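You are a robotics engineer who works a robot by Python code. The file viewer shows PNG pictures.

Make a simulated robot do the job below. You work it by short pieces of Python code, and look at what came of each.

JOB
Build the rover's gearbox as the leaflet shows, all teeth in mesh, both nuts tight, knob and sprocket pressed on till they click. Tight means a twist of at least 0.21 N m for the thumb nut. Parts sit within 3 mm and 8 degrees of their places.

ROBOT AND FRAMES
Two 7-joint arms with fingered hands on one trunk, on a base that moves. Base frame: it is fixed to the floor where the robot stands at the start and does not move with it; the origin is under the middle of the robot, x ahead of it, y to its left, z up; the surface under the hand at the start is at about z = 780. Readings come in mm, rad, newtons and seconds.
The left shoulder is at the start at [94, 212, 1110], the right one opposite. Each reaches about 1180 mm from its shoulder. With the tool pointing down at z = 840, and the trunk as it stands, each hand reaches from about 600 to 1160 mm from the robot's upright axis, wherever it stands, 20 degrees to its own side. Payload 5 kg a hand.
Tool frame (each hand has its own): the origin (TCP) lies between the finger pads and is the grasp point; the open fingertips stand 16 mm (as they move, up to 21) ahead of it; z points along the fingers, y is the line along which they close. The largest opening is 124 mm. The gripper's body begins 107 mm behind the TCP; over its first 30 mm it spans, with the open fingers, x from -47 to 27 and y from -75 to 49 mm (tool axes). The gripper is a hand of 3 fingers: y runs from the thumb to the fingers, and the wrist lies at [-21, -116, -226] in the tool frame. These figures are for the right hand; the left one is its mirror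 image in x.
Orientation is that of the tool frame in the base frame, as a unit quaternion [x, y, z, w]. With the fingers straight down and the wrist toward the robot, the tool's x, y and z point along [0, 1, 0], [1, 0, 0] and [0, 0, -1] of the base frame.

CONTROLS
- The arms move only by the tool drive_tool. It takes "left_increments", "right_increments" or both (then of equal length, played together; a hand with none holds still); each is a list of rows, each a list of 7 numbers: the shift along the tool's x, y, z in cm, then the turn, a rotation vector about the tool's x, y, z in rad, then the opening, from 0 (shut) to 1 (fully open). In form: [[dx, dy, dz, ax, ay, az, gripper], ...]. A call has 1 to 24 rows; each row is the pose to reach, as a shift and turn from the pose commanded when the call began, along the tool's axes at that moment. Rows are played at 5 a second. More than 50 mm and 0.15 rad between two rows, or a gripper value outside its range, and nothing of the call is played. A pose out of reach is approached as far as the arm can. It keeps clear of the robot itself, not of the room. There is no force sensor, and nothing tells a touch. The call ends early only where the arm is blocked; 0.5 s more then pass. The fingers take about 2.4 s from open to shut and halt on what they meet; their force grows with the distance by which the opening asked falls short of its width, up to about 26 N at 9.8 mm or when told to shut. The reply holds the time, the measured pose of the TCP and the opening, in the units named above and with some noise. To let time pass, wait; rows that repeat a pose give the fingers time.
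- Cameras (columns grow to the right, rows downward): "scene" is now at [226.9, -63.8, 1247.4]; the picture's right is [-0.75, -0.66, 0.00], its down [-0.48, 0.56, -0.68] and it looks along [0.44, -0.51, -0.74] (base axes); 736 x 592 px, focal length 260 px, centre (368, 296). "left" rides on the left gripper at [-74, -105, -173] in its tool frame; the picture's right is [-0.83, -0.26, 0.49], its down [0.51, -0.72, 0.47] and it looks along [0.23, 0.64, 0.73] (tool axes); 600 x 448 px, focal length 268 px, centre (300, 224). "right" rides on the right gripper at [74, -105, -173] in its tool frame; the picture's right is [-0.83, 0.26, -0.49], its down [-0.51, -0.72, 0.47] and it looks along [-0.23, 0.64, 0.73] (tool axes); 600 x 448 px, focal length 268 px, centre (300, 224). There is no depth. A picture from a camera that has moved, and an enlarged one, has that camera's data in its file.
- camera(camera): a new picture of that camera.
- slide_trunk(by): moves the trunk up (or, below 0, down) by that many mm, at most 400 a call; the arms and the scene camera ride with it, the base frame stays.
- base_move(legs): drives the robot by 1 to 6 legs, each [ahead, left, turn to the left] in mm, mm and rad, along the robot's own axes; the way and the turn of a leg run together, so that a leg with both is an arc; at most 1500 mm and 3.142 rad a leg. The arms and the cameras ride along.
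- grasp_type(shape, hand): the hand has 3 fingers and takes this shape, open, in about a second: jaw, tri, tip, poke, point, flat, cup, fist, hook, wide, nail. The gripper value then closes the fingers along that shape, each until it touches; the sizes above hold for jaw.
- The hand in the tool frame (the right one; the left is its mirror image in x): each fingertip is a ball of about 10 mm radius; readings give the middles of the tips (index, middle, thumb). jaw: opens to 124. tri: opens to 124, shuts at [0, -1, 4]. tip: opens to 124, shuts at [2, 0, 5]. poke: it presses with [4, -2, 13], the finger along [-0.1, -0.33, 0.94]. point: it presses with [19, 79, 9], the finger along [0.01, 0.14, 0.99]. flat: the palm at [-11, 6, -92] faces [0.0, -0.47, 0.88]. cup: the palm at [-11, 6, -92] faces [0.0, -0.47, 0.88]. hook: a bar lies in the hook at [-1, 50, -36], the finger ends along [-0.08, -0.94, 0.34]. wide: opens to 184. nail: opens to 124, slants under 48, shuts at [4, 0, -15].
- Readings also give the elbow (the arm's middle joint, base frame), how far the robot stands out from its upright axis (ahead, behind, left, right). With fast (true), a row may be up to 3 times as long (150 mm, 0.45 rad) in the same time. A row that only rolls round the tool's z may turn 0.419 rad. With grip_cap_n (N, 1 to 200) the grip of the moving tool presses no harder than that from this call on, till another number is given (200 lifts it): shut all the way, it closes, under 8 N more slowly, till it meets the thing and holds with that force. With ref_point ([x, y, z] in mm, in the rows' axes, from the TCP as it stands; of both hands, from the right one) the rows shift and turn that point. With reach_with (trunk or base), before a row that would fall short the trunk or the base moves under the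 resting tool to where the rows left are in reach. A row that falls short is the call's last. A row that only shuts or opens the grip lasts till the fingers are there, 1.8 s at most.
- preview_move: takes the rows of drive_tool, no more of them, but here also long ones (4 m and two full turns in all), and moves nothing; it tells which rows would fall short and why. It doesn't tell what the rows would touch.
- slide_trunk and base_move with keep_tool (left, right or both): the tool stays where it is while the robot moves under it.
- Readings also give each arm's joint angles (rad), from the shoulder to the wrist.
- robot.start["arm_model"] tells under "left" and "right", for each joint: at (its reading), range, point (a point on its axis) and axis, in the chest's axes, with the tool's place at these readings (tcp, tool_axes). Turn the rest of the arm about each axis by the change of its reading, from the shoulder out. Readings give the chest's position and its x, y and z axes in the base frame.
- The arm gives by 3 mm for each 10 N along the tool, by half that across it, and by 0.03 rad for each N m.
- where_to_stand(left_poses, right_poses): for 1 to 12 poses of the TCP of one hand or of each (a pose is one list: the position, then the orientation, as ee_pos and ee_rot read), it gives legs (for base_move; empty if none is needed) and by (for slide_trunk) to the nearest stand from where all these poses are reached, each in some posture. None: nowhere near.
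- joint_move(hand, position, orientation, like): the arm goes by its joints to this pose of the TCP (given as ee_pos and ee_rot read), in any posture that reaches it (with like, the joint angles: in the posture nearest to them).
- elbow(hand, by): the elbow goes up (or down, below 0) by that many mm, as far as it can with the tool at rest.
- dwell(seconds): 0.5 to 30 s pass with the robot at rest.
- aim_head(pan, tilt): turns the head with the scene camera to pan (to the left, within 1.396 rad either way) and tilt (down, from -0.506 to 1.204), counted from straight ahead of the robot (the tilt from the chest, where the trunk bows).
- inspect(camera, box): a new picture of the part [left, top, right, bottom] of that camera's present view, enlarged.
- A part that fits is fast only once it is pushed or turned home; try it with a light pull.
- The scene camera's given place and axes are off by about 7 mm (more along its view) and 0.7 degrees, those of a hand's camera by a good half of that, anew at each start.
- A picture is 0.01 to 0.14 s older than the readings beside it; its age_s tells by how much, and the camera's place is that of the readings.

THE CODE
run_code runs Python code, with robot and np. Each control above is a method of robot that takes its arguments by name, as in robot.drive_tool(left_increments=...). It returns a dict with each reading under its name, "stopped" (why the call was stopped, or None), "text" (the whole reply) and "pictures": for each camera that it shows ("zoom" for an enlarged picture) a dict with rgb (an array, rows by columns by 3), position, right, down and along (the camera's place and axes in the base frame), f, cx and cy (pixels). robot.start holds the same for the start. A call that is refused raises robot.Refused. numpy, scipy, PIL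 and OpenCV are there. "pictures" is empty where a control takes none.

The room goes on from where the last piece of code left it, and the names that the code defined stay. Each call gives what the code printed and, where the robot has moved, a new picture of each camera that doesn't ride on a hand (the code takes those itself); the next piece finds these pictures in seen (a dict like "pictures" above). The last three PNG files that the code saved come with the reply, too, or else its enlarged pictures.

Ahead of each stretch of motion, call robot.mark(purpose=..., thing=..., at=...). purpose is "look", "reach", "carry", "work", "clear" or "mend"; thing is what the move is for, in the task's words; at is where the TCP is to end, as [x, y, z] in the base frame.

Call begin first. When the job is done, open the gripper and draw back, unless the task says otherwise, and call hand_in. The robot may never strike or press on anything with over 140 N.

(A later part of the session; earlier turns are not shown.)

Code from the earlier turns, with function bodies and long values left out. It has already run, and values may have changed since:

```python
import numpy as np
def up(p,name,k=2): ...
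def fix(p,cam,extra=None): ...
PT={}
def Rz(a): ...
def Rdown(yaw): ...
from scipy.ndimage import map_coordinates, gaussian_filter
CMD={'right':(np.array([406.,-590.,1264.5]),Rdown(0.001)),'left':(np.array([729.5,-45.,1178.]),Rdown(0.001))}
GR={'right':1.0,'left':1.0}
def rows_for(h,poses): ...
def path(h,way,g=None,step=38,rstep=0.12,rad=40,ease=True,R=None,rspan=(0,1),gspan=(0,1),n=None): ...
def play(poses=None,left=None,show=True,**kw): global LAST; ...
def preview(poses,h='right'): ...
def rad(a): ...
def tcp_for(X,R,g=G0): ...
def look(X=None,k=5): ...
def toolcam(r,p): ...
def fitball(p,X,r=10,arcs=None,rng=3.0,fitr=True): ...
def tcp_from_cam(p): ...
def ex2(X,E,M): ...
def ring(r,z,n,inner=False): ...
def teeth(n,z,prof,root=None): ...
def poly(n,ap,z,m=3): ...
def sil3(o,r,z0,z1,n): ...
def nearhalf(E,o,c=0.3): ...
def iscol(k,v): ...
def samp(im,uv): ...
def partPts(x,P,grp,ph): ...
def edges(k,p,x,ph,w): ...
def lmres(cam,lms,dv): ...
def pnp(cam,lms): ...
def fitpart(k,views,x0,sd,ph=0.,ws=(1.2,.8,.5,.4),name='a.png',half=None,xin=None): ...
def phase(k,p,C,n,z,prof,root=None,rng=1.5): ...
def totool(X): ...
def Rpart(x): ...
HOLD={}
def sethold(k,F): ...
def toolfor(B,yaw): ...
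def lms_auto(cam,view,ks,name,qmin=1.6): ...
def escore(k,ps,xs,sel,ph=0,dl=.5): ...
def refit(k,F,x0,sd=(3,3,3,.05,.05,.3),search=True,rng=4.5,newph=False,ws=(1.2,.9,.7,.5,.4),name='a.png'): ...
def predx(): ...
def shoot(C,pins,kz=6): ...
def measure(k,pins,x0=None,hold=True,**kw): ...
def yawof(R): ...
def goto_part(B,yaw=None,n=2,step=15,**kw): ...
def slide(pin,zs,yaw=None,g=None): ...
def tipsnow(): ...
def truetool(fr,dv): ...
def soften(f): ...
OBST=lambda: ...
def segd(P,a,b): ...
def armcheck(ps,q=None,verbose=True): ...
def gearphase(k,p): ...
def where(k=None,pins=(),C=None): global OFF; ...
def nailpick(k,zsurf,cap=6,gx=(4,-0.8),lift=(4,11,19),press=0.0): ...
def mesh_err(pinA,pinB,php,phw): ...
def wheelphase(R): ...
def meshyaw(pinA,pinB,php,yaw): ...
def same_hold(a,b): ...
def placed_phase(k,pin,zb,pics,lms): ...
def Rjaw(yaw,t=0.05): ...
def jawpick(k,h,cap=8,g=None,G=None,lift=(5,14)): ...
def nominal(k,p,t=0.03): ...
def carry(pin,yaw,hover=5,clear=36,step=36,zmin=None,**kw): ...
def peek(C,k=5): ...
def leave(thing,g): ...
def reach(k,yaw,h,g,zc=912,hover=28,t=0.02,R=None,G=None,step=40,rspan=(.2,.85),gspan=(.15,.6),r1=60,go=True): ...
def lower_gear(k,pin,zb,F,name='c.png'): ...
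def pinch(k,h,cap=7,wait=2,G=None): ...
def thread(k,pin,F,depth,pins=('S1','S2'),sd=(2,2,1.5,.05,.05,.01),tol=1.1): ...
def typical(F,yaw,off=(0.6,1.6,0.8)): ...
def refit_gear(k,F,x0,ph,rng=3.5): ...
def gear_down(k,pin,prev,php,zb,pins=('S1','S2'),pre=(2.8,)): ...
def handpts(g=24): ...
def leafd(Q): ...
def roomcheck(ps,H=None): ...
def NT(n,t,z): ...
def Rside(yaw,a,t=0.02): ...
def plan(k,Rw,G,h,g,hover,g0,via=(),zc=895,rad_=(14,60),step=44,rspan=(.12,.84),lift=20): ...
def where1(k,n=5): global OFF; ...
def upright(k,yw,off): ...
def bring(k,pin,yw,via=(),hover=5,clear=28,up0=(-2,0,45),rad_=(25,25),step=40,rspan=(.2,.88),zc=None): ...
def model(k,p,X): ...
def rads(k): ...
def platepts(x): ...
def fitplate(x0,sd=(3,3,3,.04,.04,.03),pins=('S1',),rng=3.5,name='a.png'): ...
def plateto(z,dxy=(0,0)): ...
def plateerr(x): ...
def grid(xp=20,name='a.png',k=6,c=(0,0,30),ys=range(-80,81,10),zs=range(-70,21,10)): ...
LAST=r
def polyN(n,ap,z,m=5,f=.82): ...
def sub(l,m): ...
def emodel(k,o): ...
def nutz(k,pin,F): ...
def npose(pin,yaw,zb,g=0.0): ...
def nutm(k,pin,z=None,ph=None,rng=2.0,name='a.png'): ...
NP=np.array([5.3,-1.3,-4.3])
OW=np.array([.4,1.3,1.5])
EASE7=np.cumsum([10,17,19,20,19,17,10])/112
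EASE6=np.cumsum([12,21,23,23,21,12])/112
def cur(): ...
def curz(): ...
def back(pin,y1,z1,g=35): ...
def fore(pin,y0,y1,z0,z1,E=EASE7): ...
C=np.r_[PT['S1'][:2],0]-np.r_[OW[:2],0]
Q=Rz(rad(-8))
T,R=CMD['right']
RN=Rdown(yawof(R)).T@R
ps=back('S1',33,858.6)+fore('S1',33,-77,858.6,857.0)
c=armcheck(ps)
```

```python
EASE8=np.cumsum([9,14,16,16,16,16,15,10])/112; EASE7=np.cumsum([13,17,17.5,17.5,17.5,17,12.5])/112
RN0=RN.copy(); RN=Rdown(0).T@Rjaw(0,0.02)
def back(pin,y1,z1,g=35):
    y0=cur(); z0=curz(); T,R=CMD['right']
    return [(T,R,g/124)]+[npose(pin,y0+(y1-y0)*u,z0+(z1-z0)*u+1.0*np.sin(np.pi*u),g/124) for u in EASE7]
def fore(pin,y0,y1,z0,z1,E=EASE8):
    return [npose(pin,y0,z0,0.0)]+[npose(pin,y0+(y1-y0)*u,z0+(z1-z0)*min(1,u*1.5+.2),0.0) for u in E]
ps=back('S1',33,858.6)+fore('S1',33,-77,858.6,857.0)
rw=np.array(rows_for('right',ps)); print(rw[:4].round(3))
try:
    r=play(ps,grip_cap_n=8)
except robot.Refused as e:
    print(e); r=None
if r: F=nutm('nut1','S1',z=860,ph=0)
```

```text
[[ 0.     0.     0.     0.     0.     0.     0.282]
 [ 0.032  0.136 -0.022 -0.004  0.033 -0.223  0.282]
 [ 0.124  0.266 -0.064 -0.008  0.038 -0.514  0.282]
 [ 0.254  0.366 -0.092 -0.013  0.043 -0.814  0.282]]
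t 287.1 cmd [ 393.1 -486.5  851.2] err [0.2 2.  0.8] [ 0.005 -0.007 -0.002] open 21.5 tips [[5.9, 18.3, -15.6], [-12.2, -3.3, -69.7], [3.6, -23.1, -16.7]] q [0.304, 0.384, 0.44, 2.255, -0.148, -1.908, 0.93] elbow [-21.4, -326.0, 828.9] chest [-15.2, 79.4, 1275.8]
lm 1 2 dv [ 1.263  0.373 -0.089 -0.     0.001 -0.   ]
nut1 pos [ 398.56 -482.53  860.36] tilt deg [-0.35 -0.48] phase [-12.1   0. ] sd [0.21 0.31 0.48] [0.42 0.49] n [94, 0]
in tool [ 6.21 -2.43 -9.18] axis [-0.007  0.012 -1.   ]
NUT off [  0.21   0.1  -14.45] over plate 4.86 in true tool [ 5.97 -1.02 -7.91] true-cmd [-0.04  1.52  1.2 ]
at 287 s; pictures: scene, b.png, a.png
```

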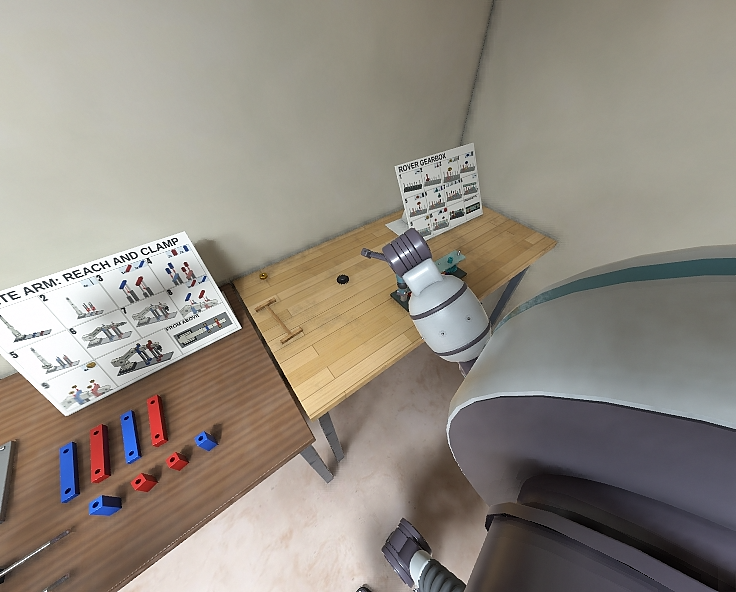

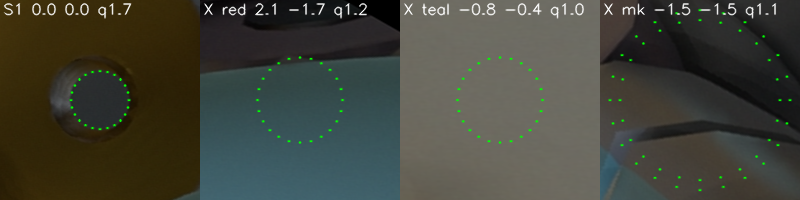

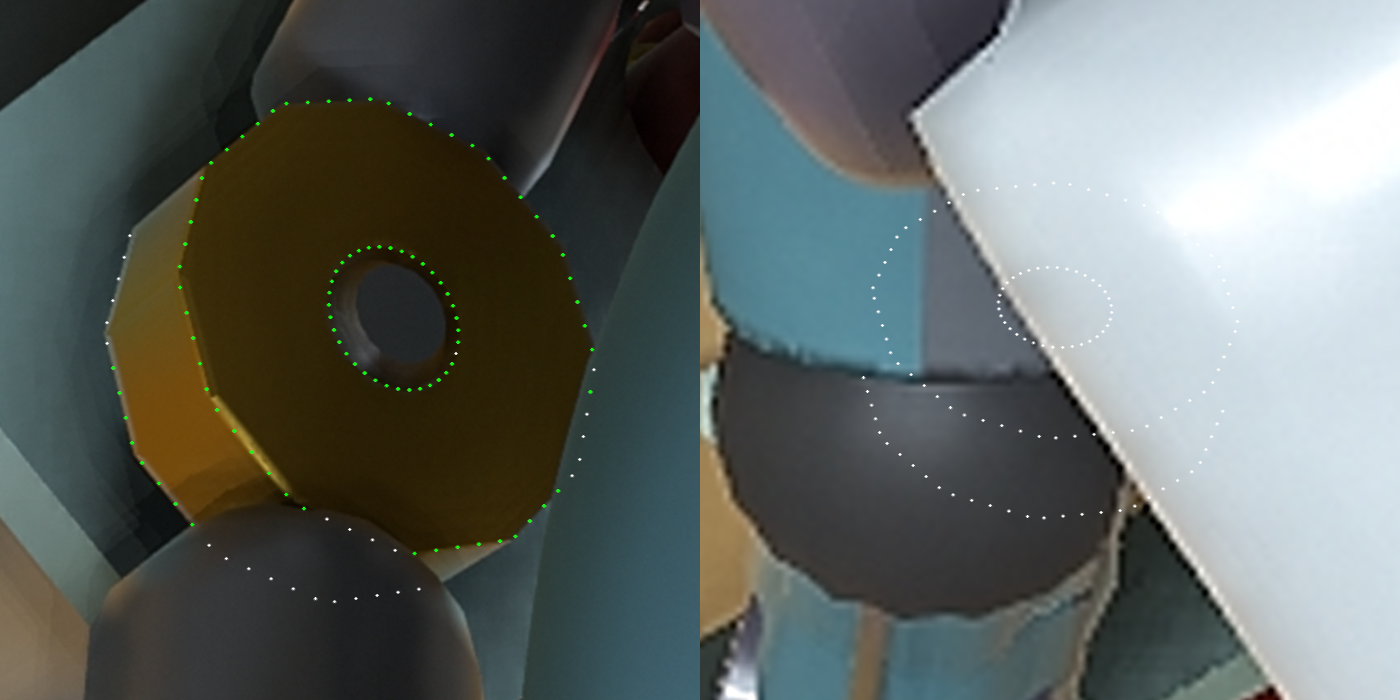

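```python
r=play(back('S1',33,858.3))
F=nutm('nut1','S1',z=860,ph=0); up(F['pics'][1],'c.png')
```

```text
t 290.0 cmd [ 402.  -487.6  852.5] err [1.  1.9 0.4] [-0.    -0.005  0.   ] open 35.6 tips [[3.6, 26.3, -15.3], [-12.9, -3.8, -57.0], [3.3, -28.9, -16.5]] q [-0.031, 0.805, 0.658, 1.97, 1.372, -1.325, -0.682] elbow [-110.6, -487.8, 970.7] chest [-15.2, 79.5, 1275.8]
lm 2 5 dv [-0.038  0.069  0.242 -0.001 -0.     0.   ]
nut1 pos [ 398.25 -482.36  860.56] tilt deg [1.32 0.42] phase [-12.8  -0. ] sd [0.17 0.19 0.27] [0.31 0.27] n [88, 111]
in tool [ 6.45 -0.12 -8.04] axis [-0.023  0.014 -1.   ]
NUT off [ -0.1    0.26 -14.25] over plate 5.06 in true tool [ 5.15 -1.52 -7.12] true-cmd [0.49 1.84 0.97]
at 290 s; pictures: scene, b.png, a.png, c.png
```

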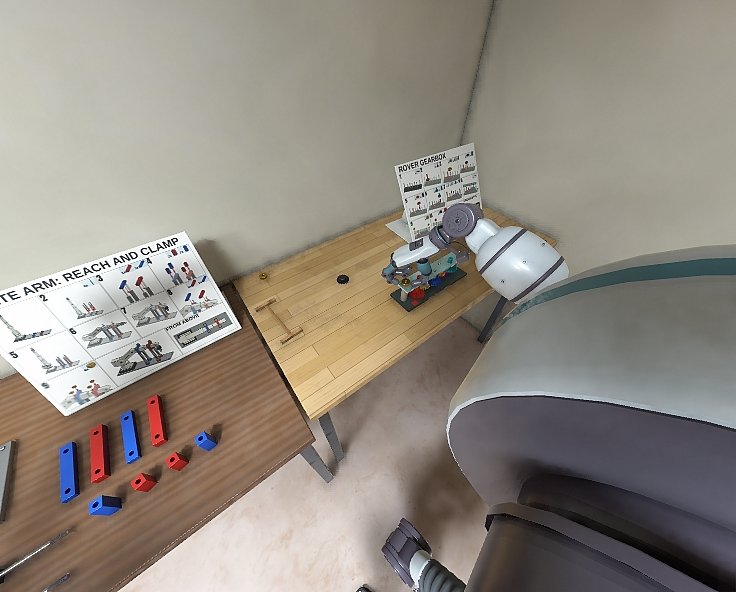

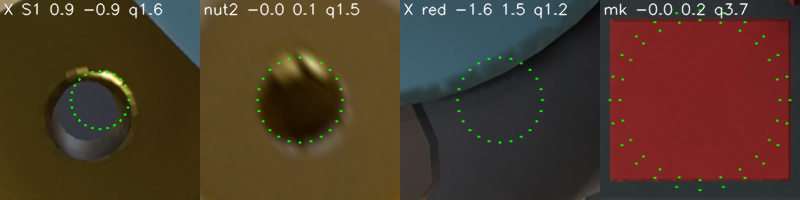

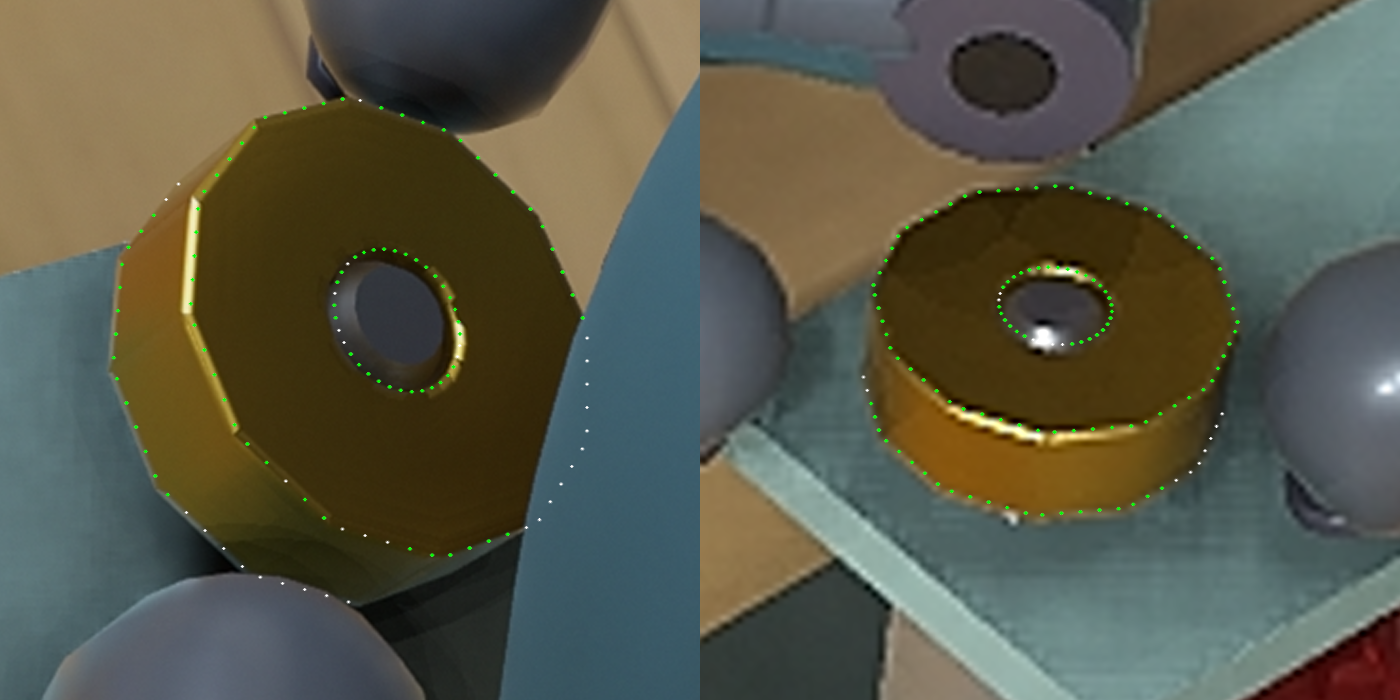

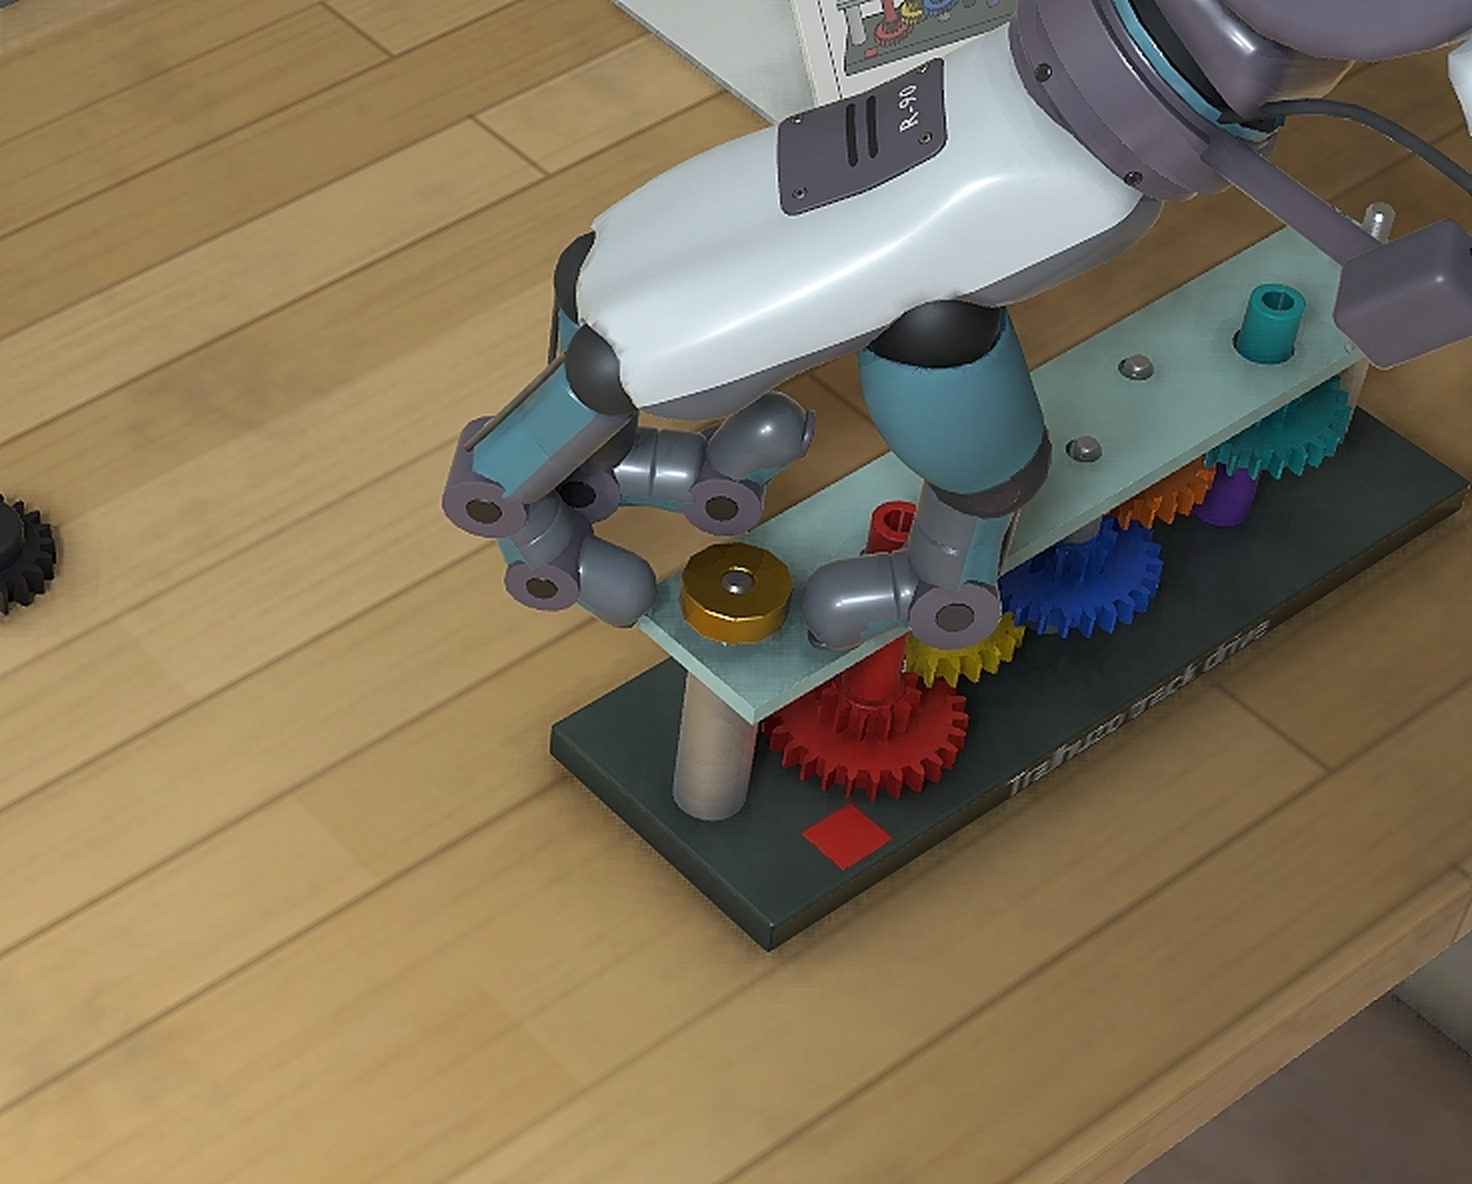

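```python
NH=[F['x'][2]-855.5]
def stroke(k,pin,ya,yb,z0,z1,zn,cap=10,m=True):
    ps=fore(pin,ya,yb,z0,z1)
    sv=(CMD['right'],GR['right']); CMD['right']=ps[-1][:2]; bk=back(pin,ya,zn); CMD['right']=sv[0]
    r=play(ps+bk,grip_cap_n=cap,show=False); print('t',r['time_s'])
    if m:
        F=nutm(k,pin,z=855.5+NH[-1]-.4,ph=0,rng=1.7); NH.append(F['x'][2]-855.5); return F
F=stroke('nut1','S1',33,-77,858.3,856.4,859.0)
F=stroke('nut1','S1',33,-77,859.0,856.4,858.5); print(np.round(NH,2))
```

```text
t 295.5
lm 2 4 dv [ 0.183  0.074  1.661  0.001  0.001 -0.   ]
nut1 pos [ 398.15 -482.46  860.27] tilt deg [1.29 0.35] phase [-2.6 -0. ] sd [0.18 0.13 0.23] [0.29 0.31] n [99, 108]
in tool [ 6.42 -0.28 -7.05] axis [-0.022  0.013 -1.   ]
NUT off [ -0.2    0.16 -14.54] over plate 4.77 in true tool [ 6.59 -1.36 -5.31] true-cmd [1.02 0.43 1.8 ]
t 301.2
lm 3 4 dv [ 0.439 -0.041  1.083  0.    -0.     0.   ]
nut1 pos [ 398.17 -482.51  859.84] tilt deg [0.91 0.57] phase [-17.6   0. ] sd [0.18 0.14 0.23] [0.31 0.29] n [82, 105]
in tool [ 6.37 -0.3  -7.12] axis [-0.019  0.02  -1.   ]
NUT off [ -0.19   0.11 -14.98] over plate 4.34 in true tool [ 5.71 -0.98 -5.34] true-cmd [0.22 0.89 1.82]
[5.06 4.77 4.34]
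at 301 s; pictures: scene, b.png, a.png
```

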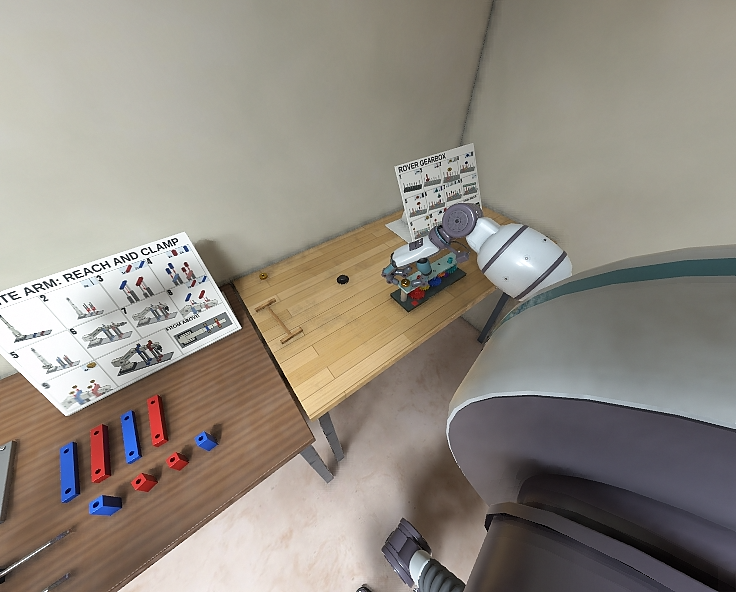

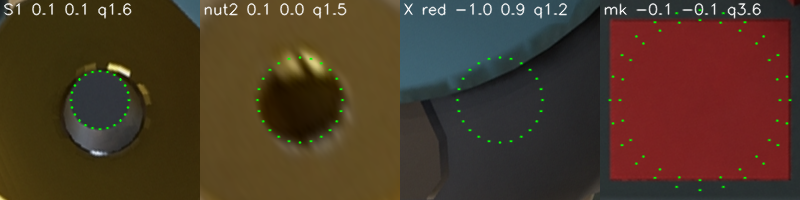

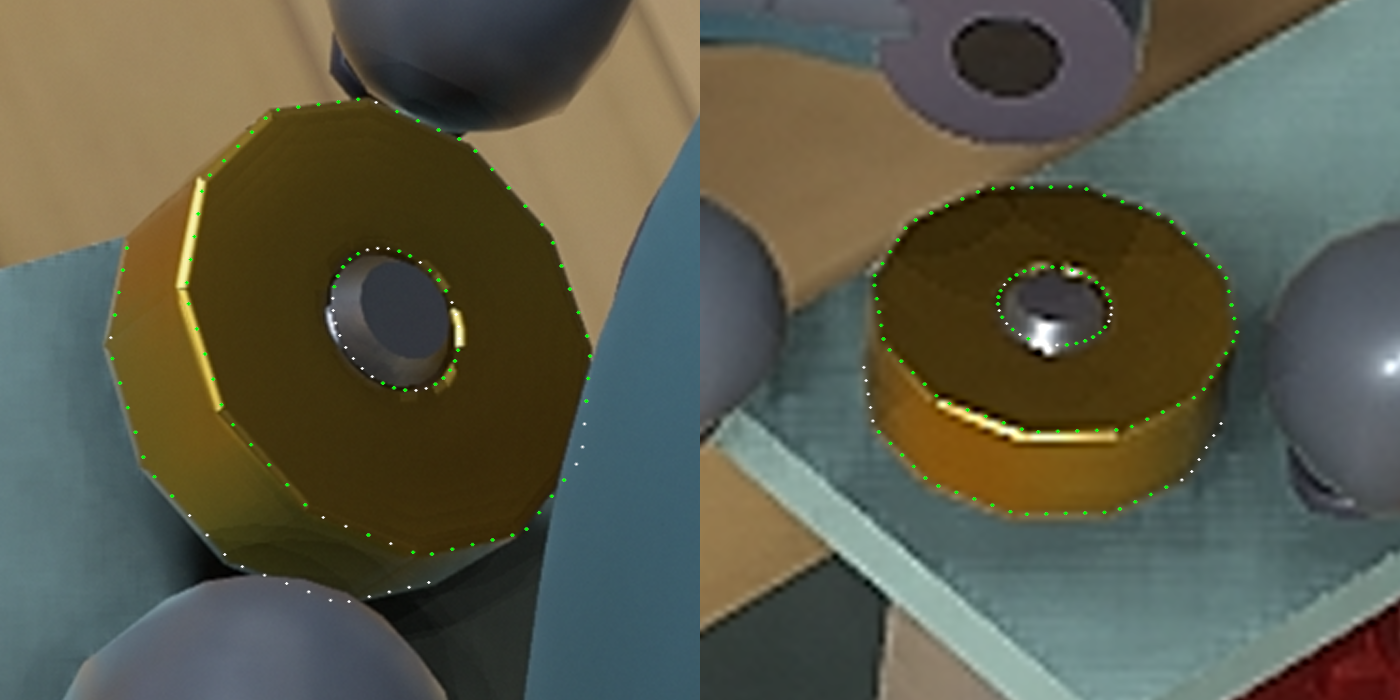

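```python
EASE7=np.cumsum([12,20.5,22,22,21,12.5])/110; EASE8=np.cumsum([10,17,19,19,19,17,9])/110
def fore(pin,y0,y1,z0,z1,E=None):
    E=EASE8 if E is None else E
    return [npose(pin,y0,z0,0.0)]+[npose(pin,y0+(y1-y0)*u,z0+(z1-z0)*u,0.0) for u in E]
import io,contextlib
def run_down(k,pin,ya,yb,stop=.9,nmax=6):
    for i in range(nmax):
        if NH[-1]<stop: break
        z=curz(); zn=max(856.3,855.5+NH[-1]-.38-1.6)
        with contextlib.redirect_stdout(io.StringIO()) as f: F=stroke(k,pin,ya,yb,z,max(856.2,z-.6),zn)
        print(LAST['time_s'],'h',round(NH[-1],2),'xy',(F['x'][:2]-PT[pin][:2]).round(2),'phase',np.degrees(F['x'][5]).round(1),'lm',[[o[0] for o in l] for l in F['lms']],f.getvalue().split('true-cmd')[-1].strip())
        if NH[-1]>NH[-2]+.15 or 'mk' not in [o[0] for o in F['lms'][1]]: break
    return F
F=run_down('nut1','S1',33,-77,nmax=5)
```

```text
Traceback (most recent call last):
  File "code140", line 14, in <module>
    F=run_down('nut1','S1',33,-77,nmax=5)
  File "code140", line 10, in run_down
    with contextlib.redirect_stdout(io.StringIO()) as f: F=stroke(k,pin,ya,yb,z,max(856.2,z-.6),zn)
                                                           ~~~~~~^^^^^^^^^^^^^^^^^^^^^^^^^^^^^^^^^^
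  File "code139", line 5, in stroke
    r=play(ps+bk,grip_cap_n=cap,show=False); print('t',r['time_s'])
  File "code20", line 41, in play
    r=robot.drive_tool(**a,**kw); LAST=r
Refused: row 11 steps farther than a row can; nothing moved
at 301 s; pictures: scene
```

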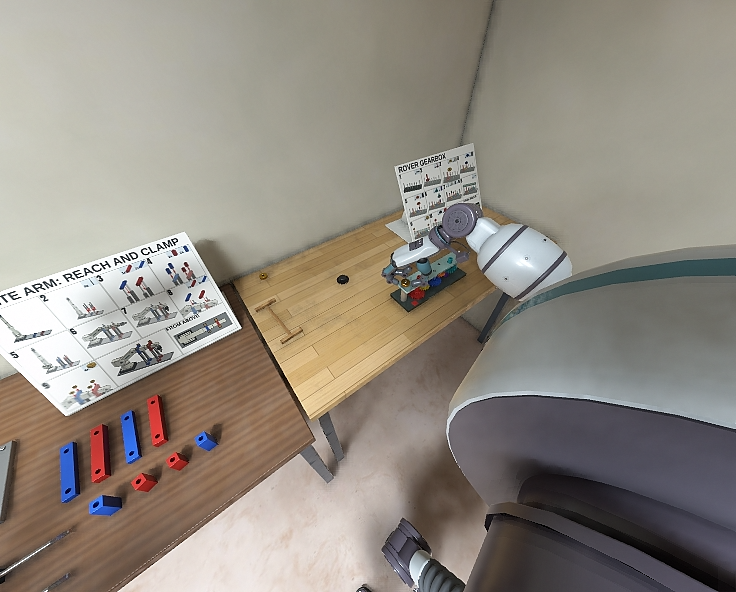

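```python
EASE7=np.cumsum([12,17,18,18,18,16.5,10.5])/110
F=run_down('nut1','S1',33,-77,nmax=5)
```

```text
306.7 h 4.11 xy [-0.34  0.09] phase 1.3 lm [['S1', 'nut2', 'mk'], ['nut2', 'red', 'teal', 'mk']] [0.26 1.43 1.52]
312.0 h 3.56 xy [-0.1   0.12] phase -16.7 lm [['S1', 'nut2', 'mk'], ['nut2', 'red', 'teal', 'mk']] [0.79 1.22 1.17]
317.5 h 3.38 xy [-0.23  0.17] phase -4.4 lm [['S1', 'nut2', 'mk'], ['S1', 'nut2', 'red', 'teal', 'mk']] [0.04 1.42 1.59]
322.9 h 2.94 xy [-0.23  0.15] phase -14.7 lm [['S1', 'nut2', 'mk'], ['S1', 'nut2', 'red', 'teal', 'mk']] [0.46 0.81 1.79]
328.4 h 2.55 xy [-0.2   0.16] phase -4.3 lm [['S1', 'nut2', 'mk'], ['S1', 'nut2', 'red', 'teal', 'mk']] [0.78 1.27 1.05]
at 328 s; pictures: scene, b.png, a.png
```

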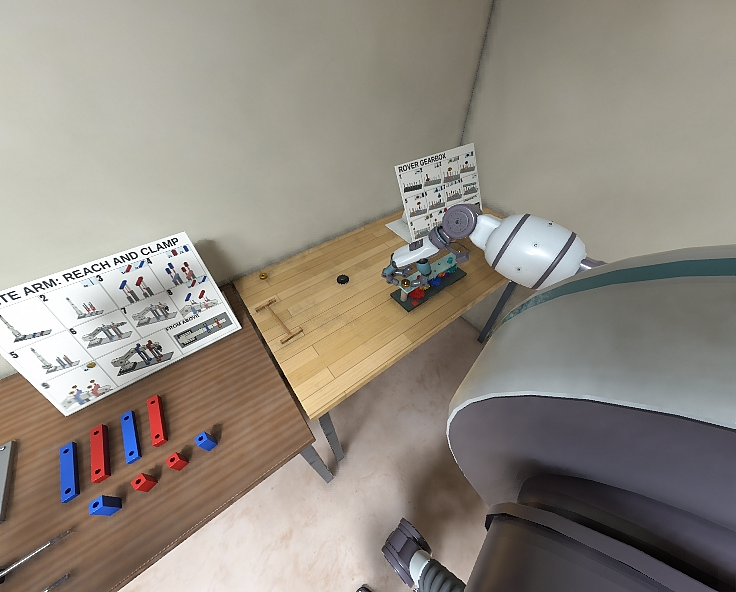

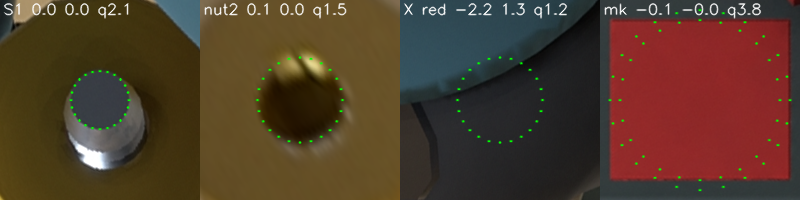

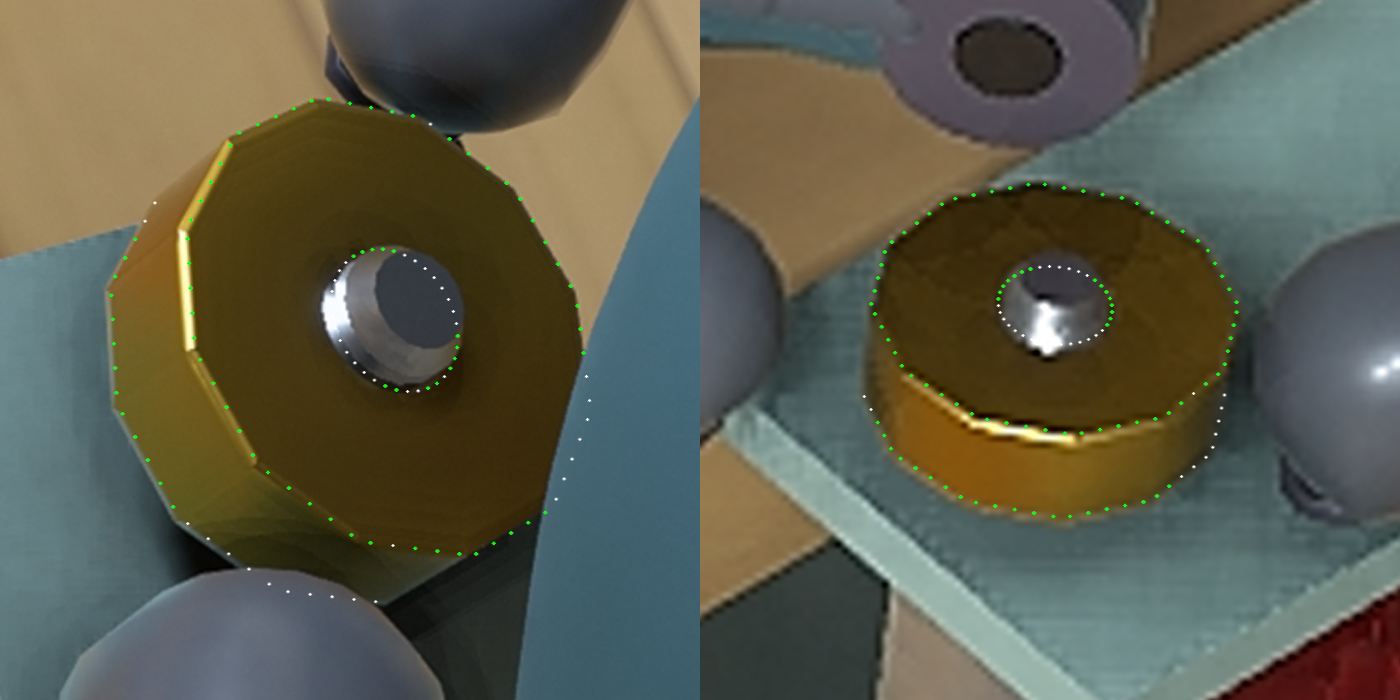

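```python
print(LAST['right_elbow'],LAST['right_joint angles'],[ (j['range']) for j in robot.start['arm_model']['right']['joints']] if 'joints' in robot.start['arm_model']['right'] else robot.start['arm_model']['right'].keys())
print(robot.preview_move(right_increments=rows_for('right',fore('S1',33,-77,curz(),curz())))['text'][:400])
F=run_down('nut1','S1',33,-77,stop=.75,nmax=3); print(LAST['right_elbow'],LAST['right_joint angles'])
```

```text
[-129.3, -540.4, 1054.0] [-0.239, 0.977, 0.656, 1.965, 1.499, -1.093, -0.653] dict_keys(['at', 'range', 'point', 'axis', 'slides', 'tcp', 'tool_axes'])
every row is in reach
right fingertips at the last pose, as now bent (base frame): [[404.0, -511.0, 866.0], [380.0, -482.0, 909.0], [390.0, -457.0, 867.0]]
333.9 h 2.21 xy [-0.32  0.15] phase 8.9 lm [['S1', 'nut2', 'mk'], ['S1', 'nut2', 'red', 'teal', 'mk']] [1.2  1.26 1.12]
339.2 h 1.83 xy [-0.26  0.14] phase -0.1 lm [['S1', 'nut2', 'mk'], ['S1', 'nut2', 'red', 'teal', 'mk']] [-0.18  1.4   0.84]
344.8 h 1.51 xy [-0.3   0.18] phase 8.0 lm [['S1', 'mk'], ['S1', 'nut2', 'red', 'teal', 'mk']] [-0.43  1.12  1.7 ]
[-129.0, -558.0, 1101.6] [-0.37, 1.061, 0.684, 1.965, 1.562, -0.976, -0.646]
at 345 s; pictures: scene, b.png, a.png
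```

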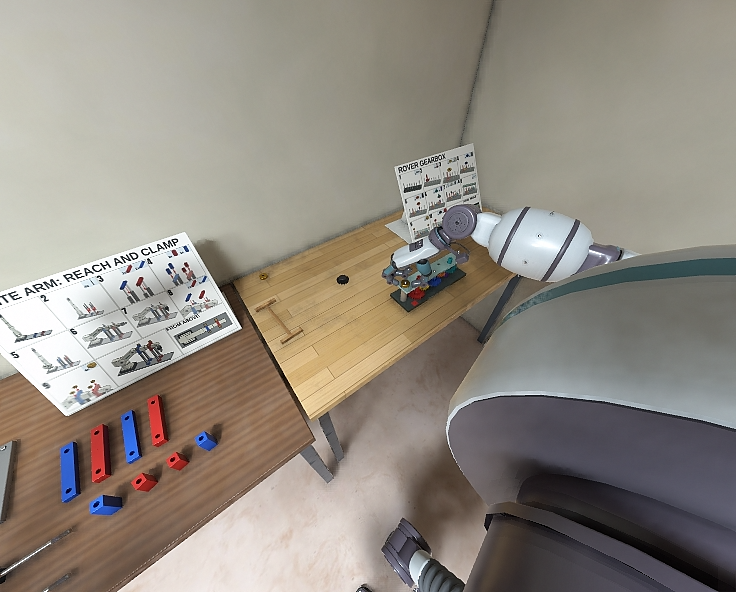

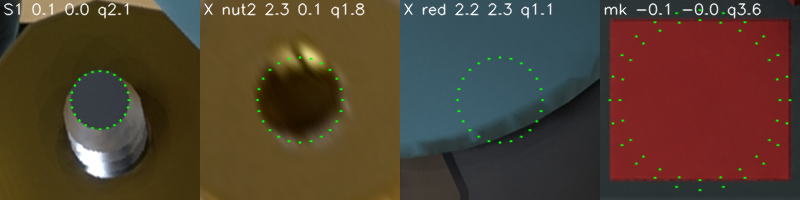

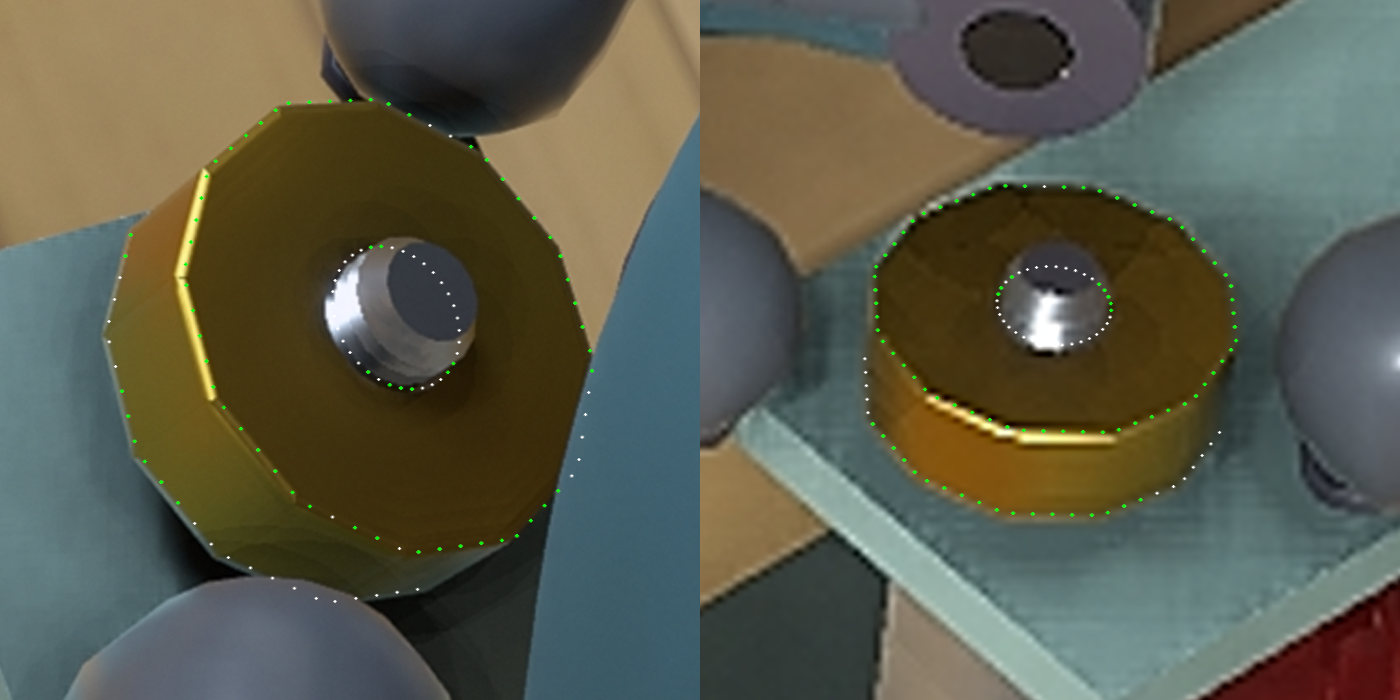

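```python
print(np.round(robot.start['arm_model']['right']['range'],2).tolist())
F=run_down('nut1','S1',33,-77,stop=.75,nmax=2); print(LAST['right_elbow'],LAST['right_joint angles'])
```

```text
[[-1.15, 2.97], [-0.4, 2.57], [-2.57, 2.57], [0.03, 2.51], [-2.86, 2.86], [-2.01, 2.01], [-3.0, 3.0]]
350.1 h 0.93 xy [-0.13  0.21] phase -7.0 lm [['S1', 'nut2', 'mk'], ['S1', 'nut2', 'red', 'teal', 'mk']] [0.81 1.27 1.44]
355.6 h 0.6 xy [-0.08  0.17] phase -16.0 lm [['S1', 'nut2', 'mk'], ['S1', 'nut2', 'red', 'teal', 'mk']] [1.02 1.33 0.89]
[-126.8, -566.3, 1116.9] [-0.424, 1.094, 0.705, 1.965, 1.593, -0.932, -0.651]
at 356 s; pictures: scene, b.png, a.png
```

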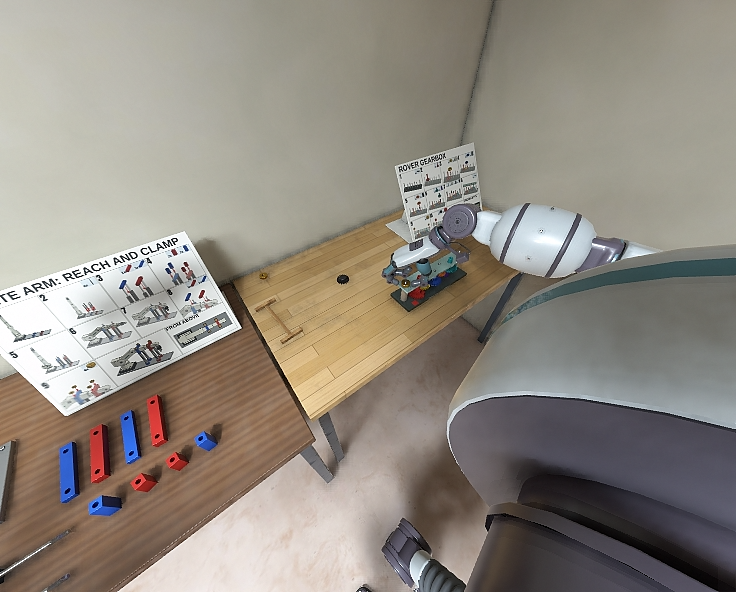

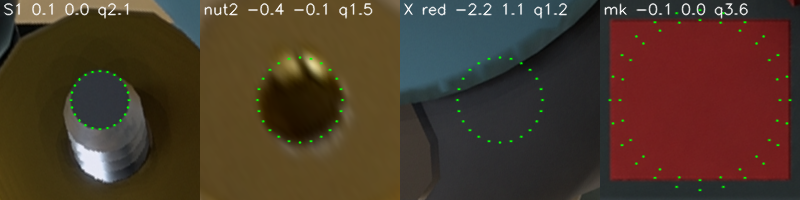

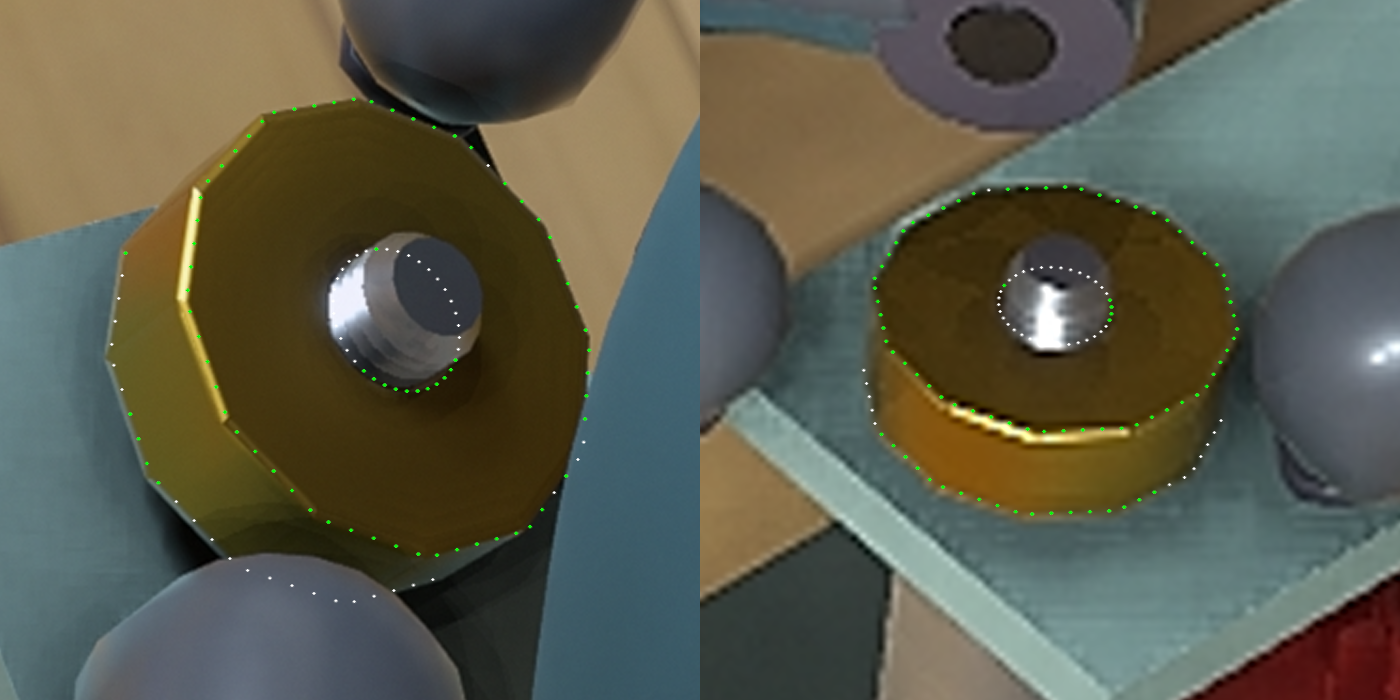

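```python
def relphase(k,pin,h,name='a.png'):
    with contextlib.redirect_stdout(io.StringIO()) as f: F=nutm(k,pin,z=855.5+h,ph=0,rng=.7,name=name)
    pr=fix(F['pics'][0],'right',F['dv'][0]); pr['sm']=gaussian_filter(pr['rgb'].astype(np.float32),(.8,.8,0)); x=F['x']
    A=np.radians(np.arange(0,30,.5)); sc=np.zeros(len(A)); best=None
    g=np.stack(np.meshgrid([-.3,-.15,0,.15,.3],[-.3,-.15,0,.15,.3],A,indexing='ij'),-1).reshape(-1,3)
    xs=np.c_[x[0]+g[:,0],x[1]+g[:,1],np.full(len(g),x[2]),np.zeros((len(g),2)),g[:,2]]
    s=np.concatenate([escore(k,(pr,),xs[i::len(A)],lambda P:np.hypot(P[:,0],P[:,1])>10,dl=.18) for i in range(len(A))]).reshape(len(A),-1).max(1)
    ph=np.degrees(A[s.argmax()]); Tt,Rt=truetool(F['pics'][2],F['dv'][0]); yw=np.degrees(yawof(Rt))
    print('t',LAST['time_s'],'hand yaw %.1f'%yw,'nut phase %.1f (fit %.1f)'%(ph,np.degrees(x[5])%30),'in hand %.1f'%((ph-yw)%30),'h %.2f'%(x[2]-855.5),'xy',(x[:2]-PT[pin][:2]).round(2),'tool',((x[:3]-Tt)@Rt).round(1),'open',LAST['right_opening'],'contrast %.2f'%(s.max()/s.min()),[[o[0] for o in l] for l in F['lms']])
    return F
F=relphase('nut1','S1',.6)
r=play([npose('S1',33,855.9,0.0)]+[npose('S1',y,855.9) for y in (24,8,-8,-18)],grip_cap_n=10); F=relphase('nut1','S1',.5,'b.png')
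r=play([npose('S1',y,855.9) for y in (-28,-46,-64,-76)]); F=relphase('nut1','S1',.3,'c.png')
```

```text
t 355.6 hand yaw 33.2 nut phase 14.0 (fit 14.0) in hand 10.8 h 0.61 xy [-0.09  0.16] tool [ 5.8 -1.8 -4.8] open 34.6 contrast 1.71 [['S1', 'nut2', 'mk'], ['S1', 'nut2', 'red', 'teal', 'mk']]
t 357.9 cmd [ 397.6 -489.4  850.1] err [1.3 0.3 1.5] [ 0.004 -0.005  0.003] open 21.1 tips [[5.3, 19.0, -14.1], [-11.3, -4.2, -70.9], [2.7, -22.8, -17.6]] q [-0.335, 0.925, 0.639, 2.211, 0.73, -1.075, 0.581] elbow [-161.6, -525.6, 1050.5] chest [-16.4, 80.2, 1276.3]
t 357.9 hand yaw -17.9 nut phase 22.0 (fit 22.7) in hand 9.9 h 0.31 xy [-0.03  0.13] tool [ 6.  -1.4 -4.7] open 21.1 contrast 1.58 [['S1', 'mk'], ['S1', 'nut2', 'mk']]
t 359.2 cmd [ 393.1 -486.6  850.1] err [1.6 1.2 0.9] [ 0.001 -0.008 -0.002] open 20.5 tips [[5.3, 19.0, -14.1], [-11.3, -4.2, -70.9], [0.9, -23.8, -16.5]] q [0.094, 0.815, 0.288, 2.253, 0.215, -1.868, 1.44] elbow [-68.9, -486.1, 950.5] chest [-16.9, 81.2, 1278.4]
t 359.2 hand yaw -76.0 nut phase 1.0 (fit 30.0) in hand 17.0 h 0.01 xy [0.05 0.09] tool [ 5.9 -2.3 -5.4] open 20.5 contrast 1.45 [['S1'], ['nut2', 'mk']]
at 359 s; pictures: scene, a.png, b.png, c.png
```

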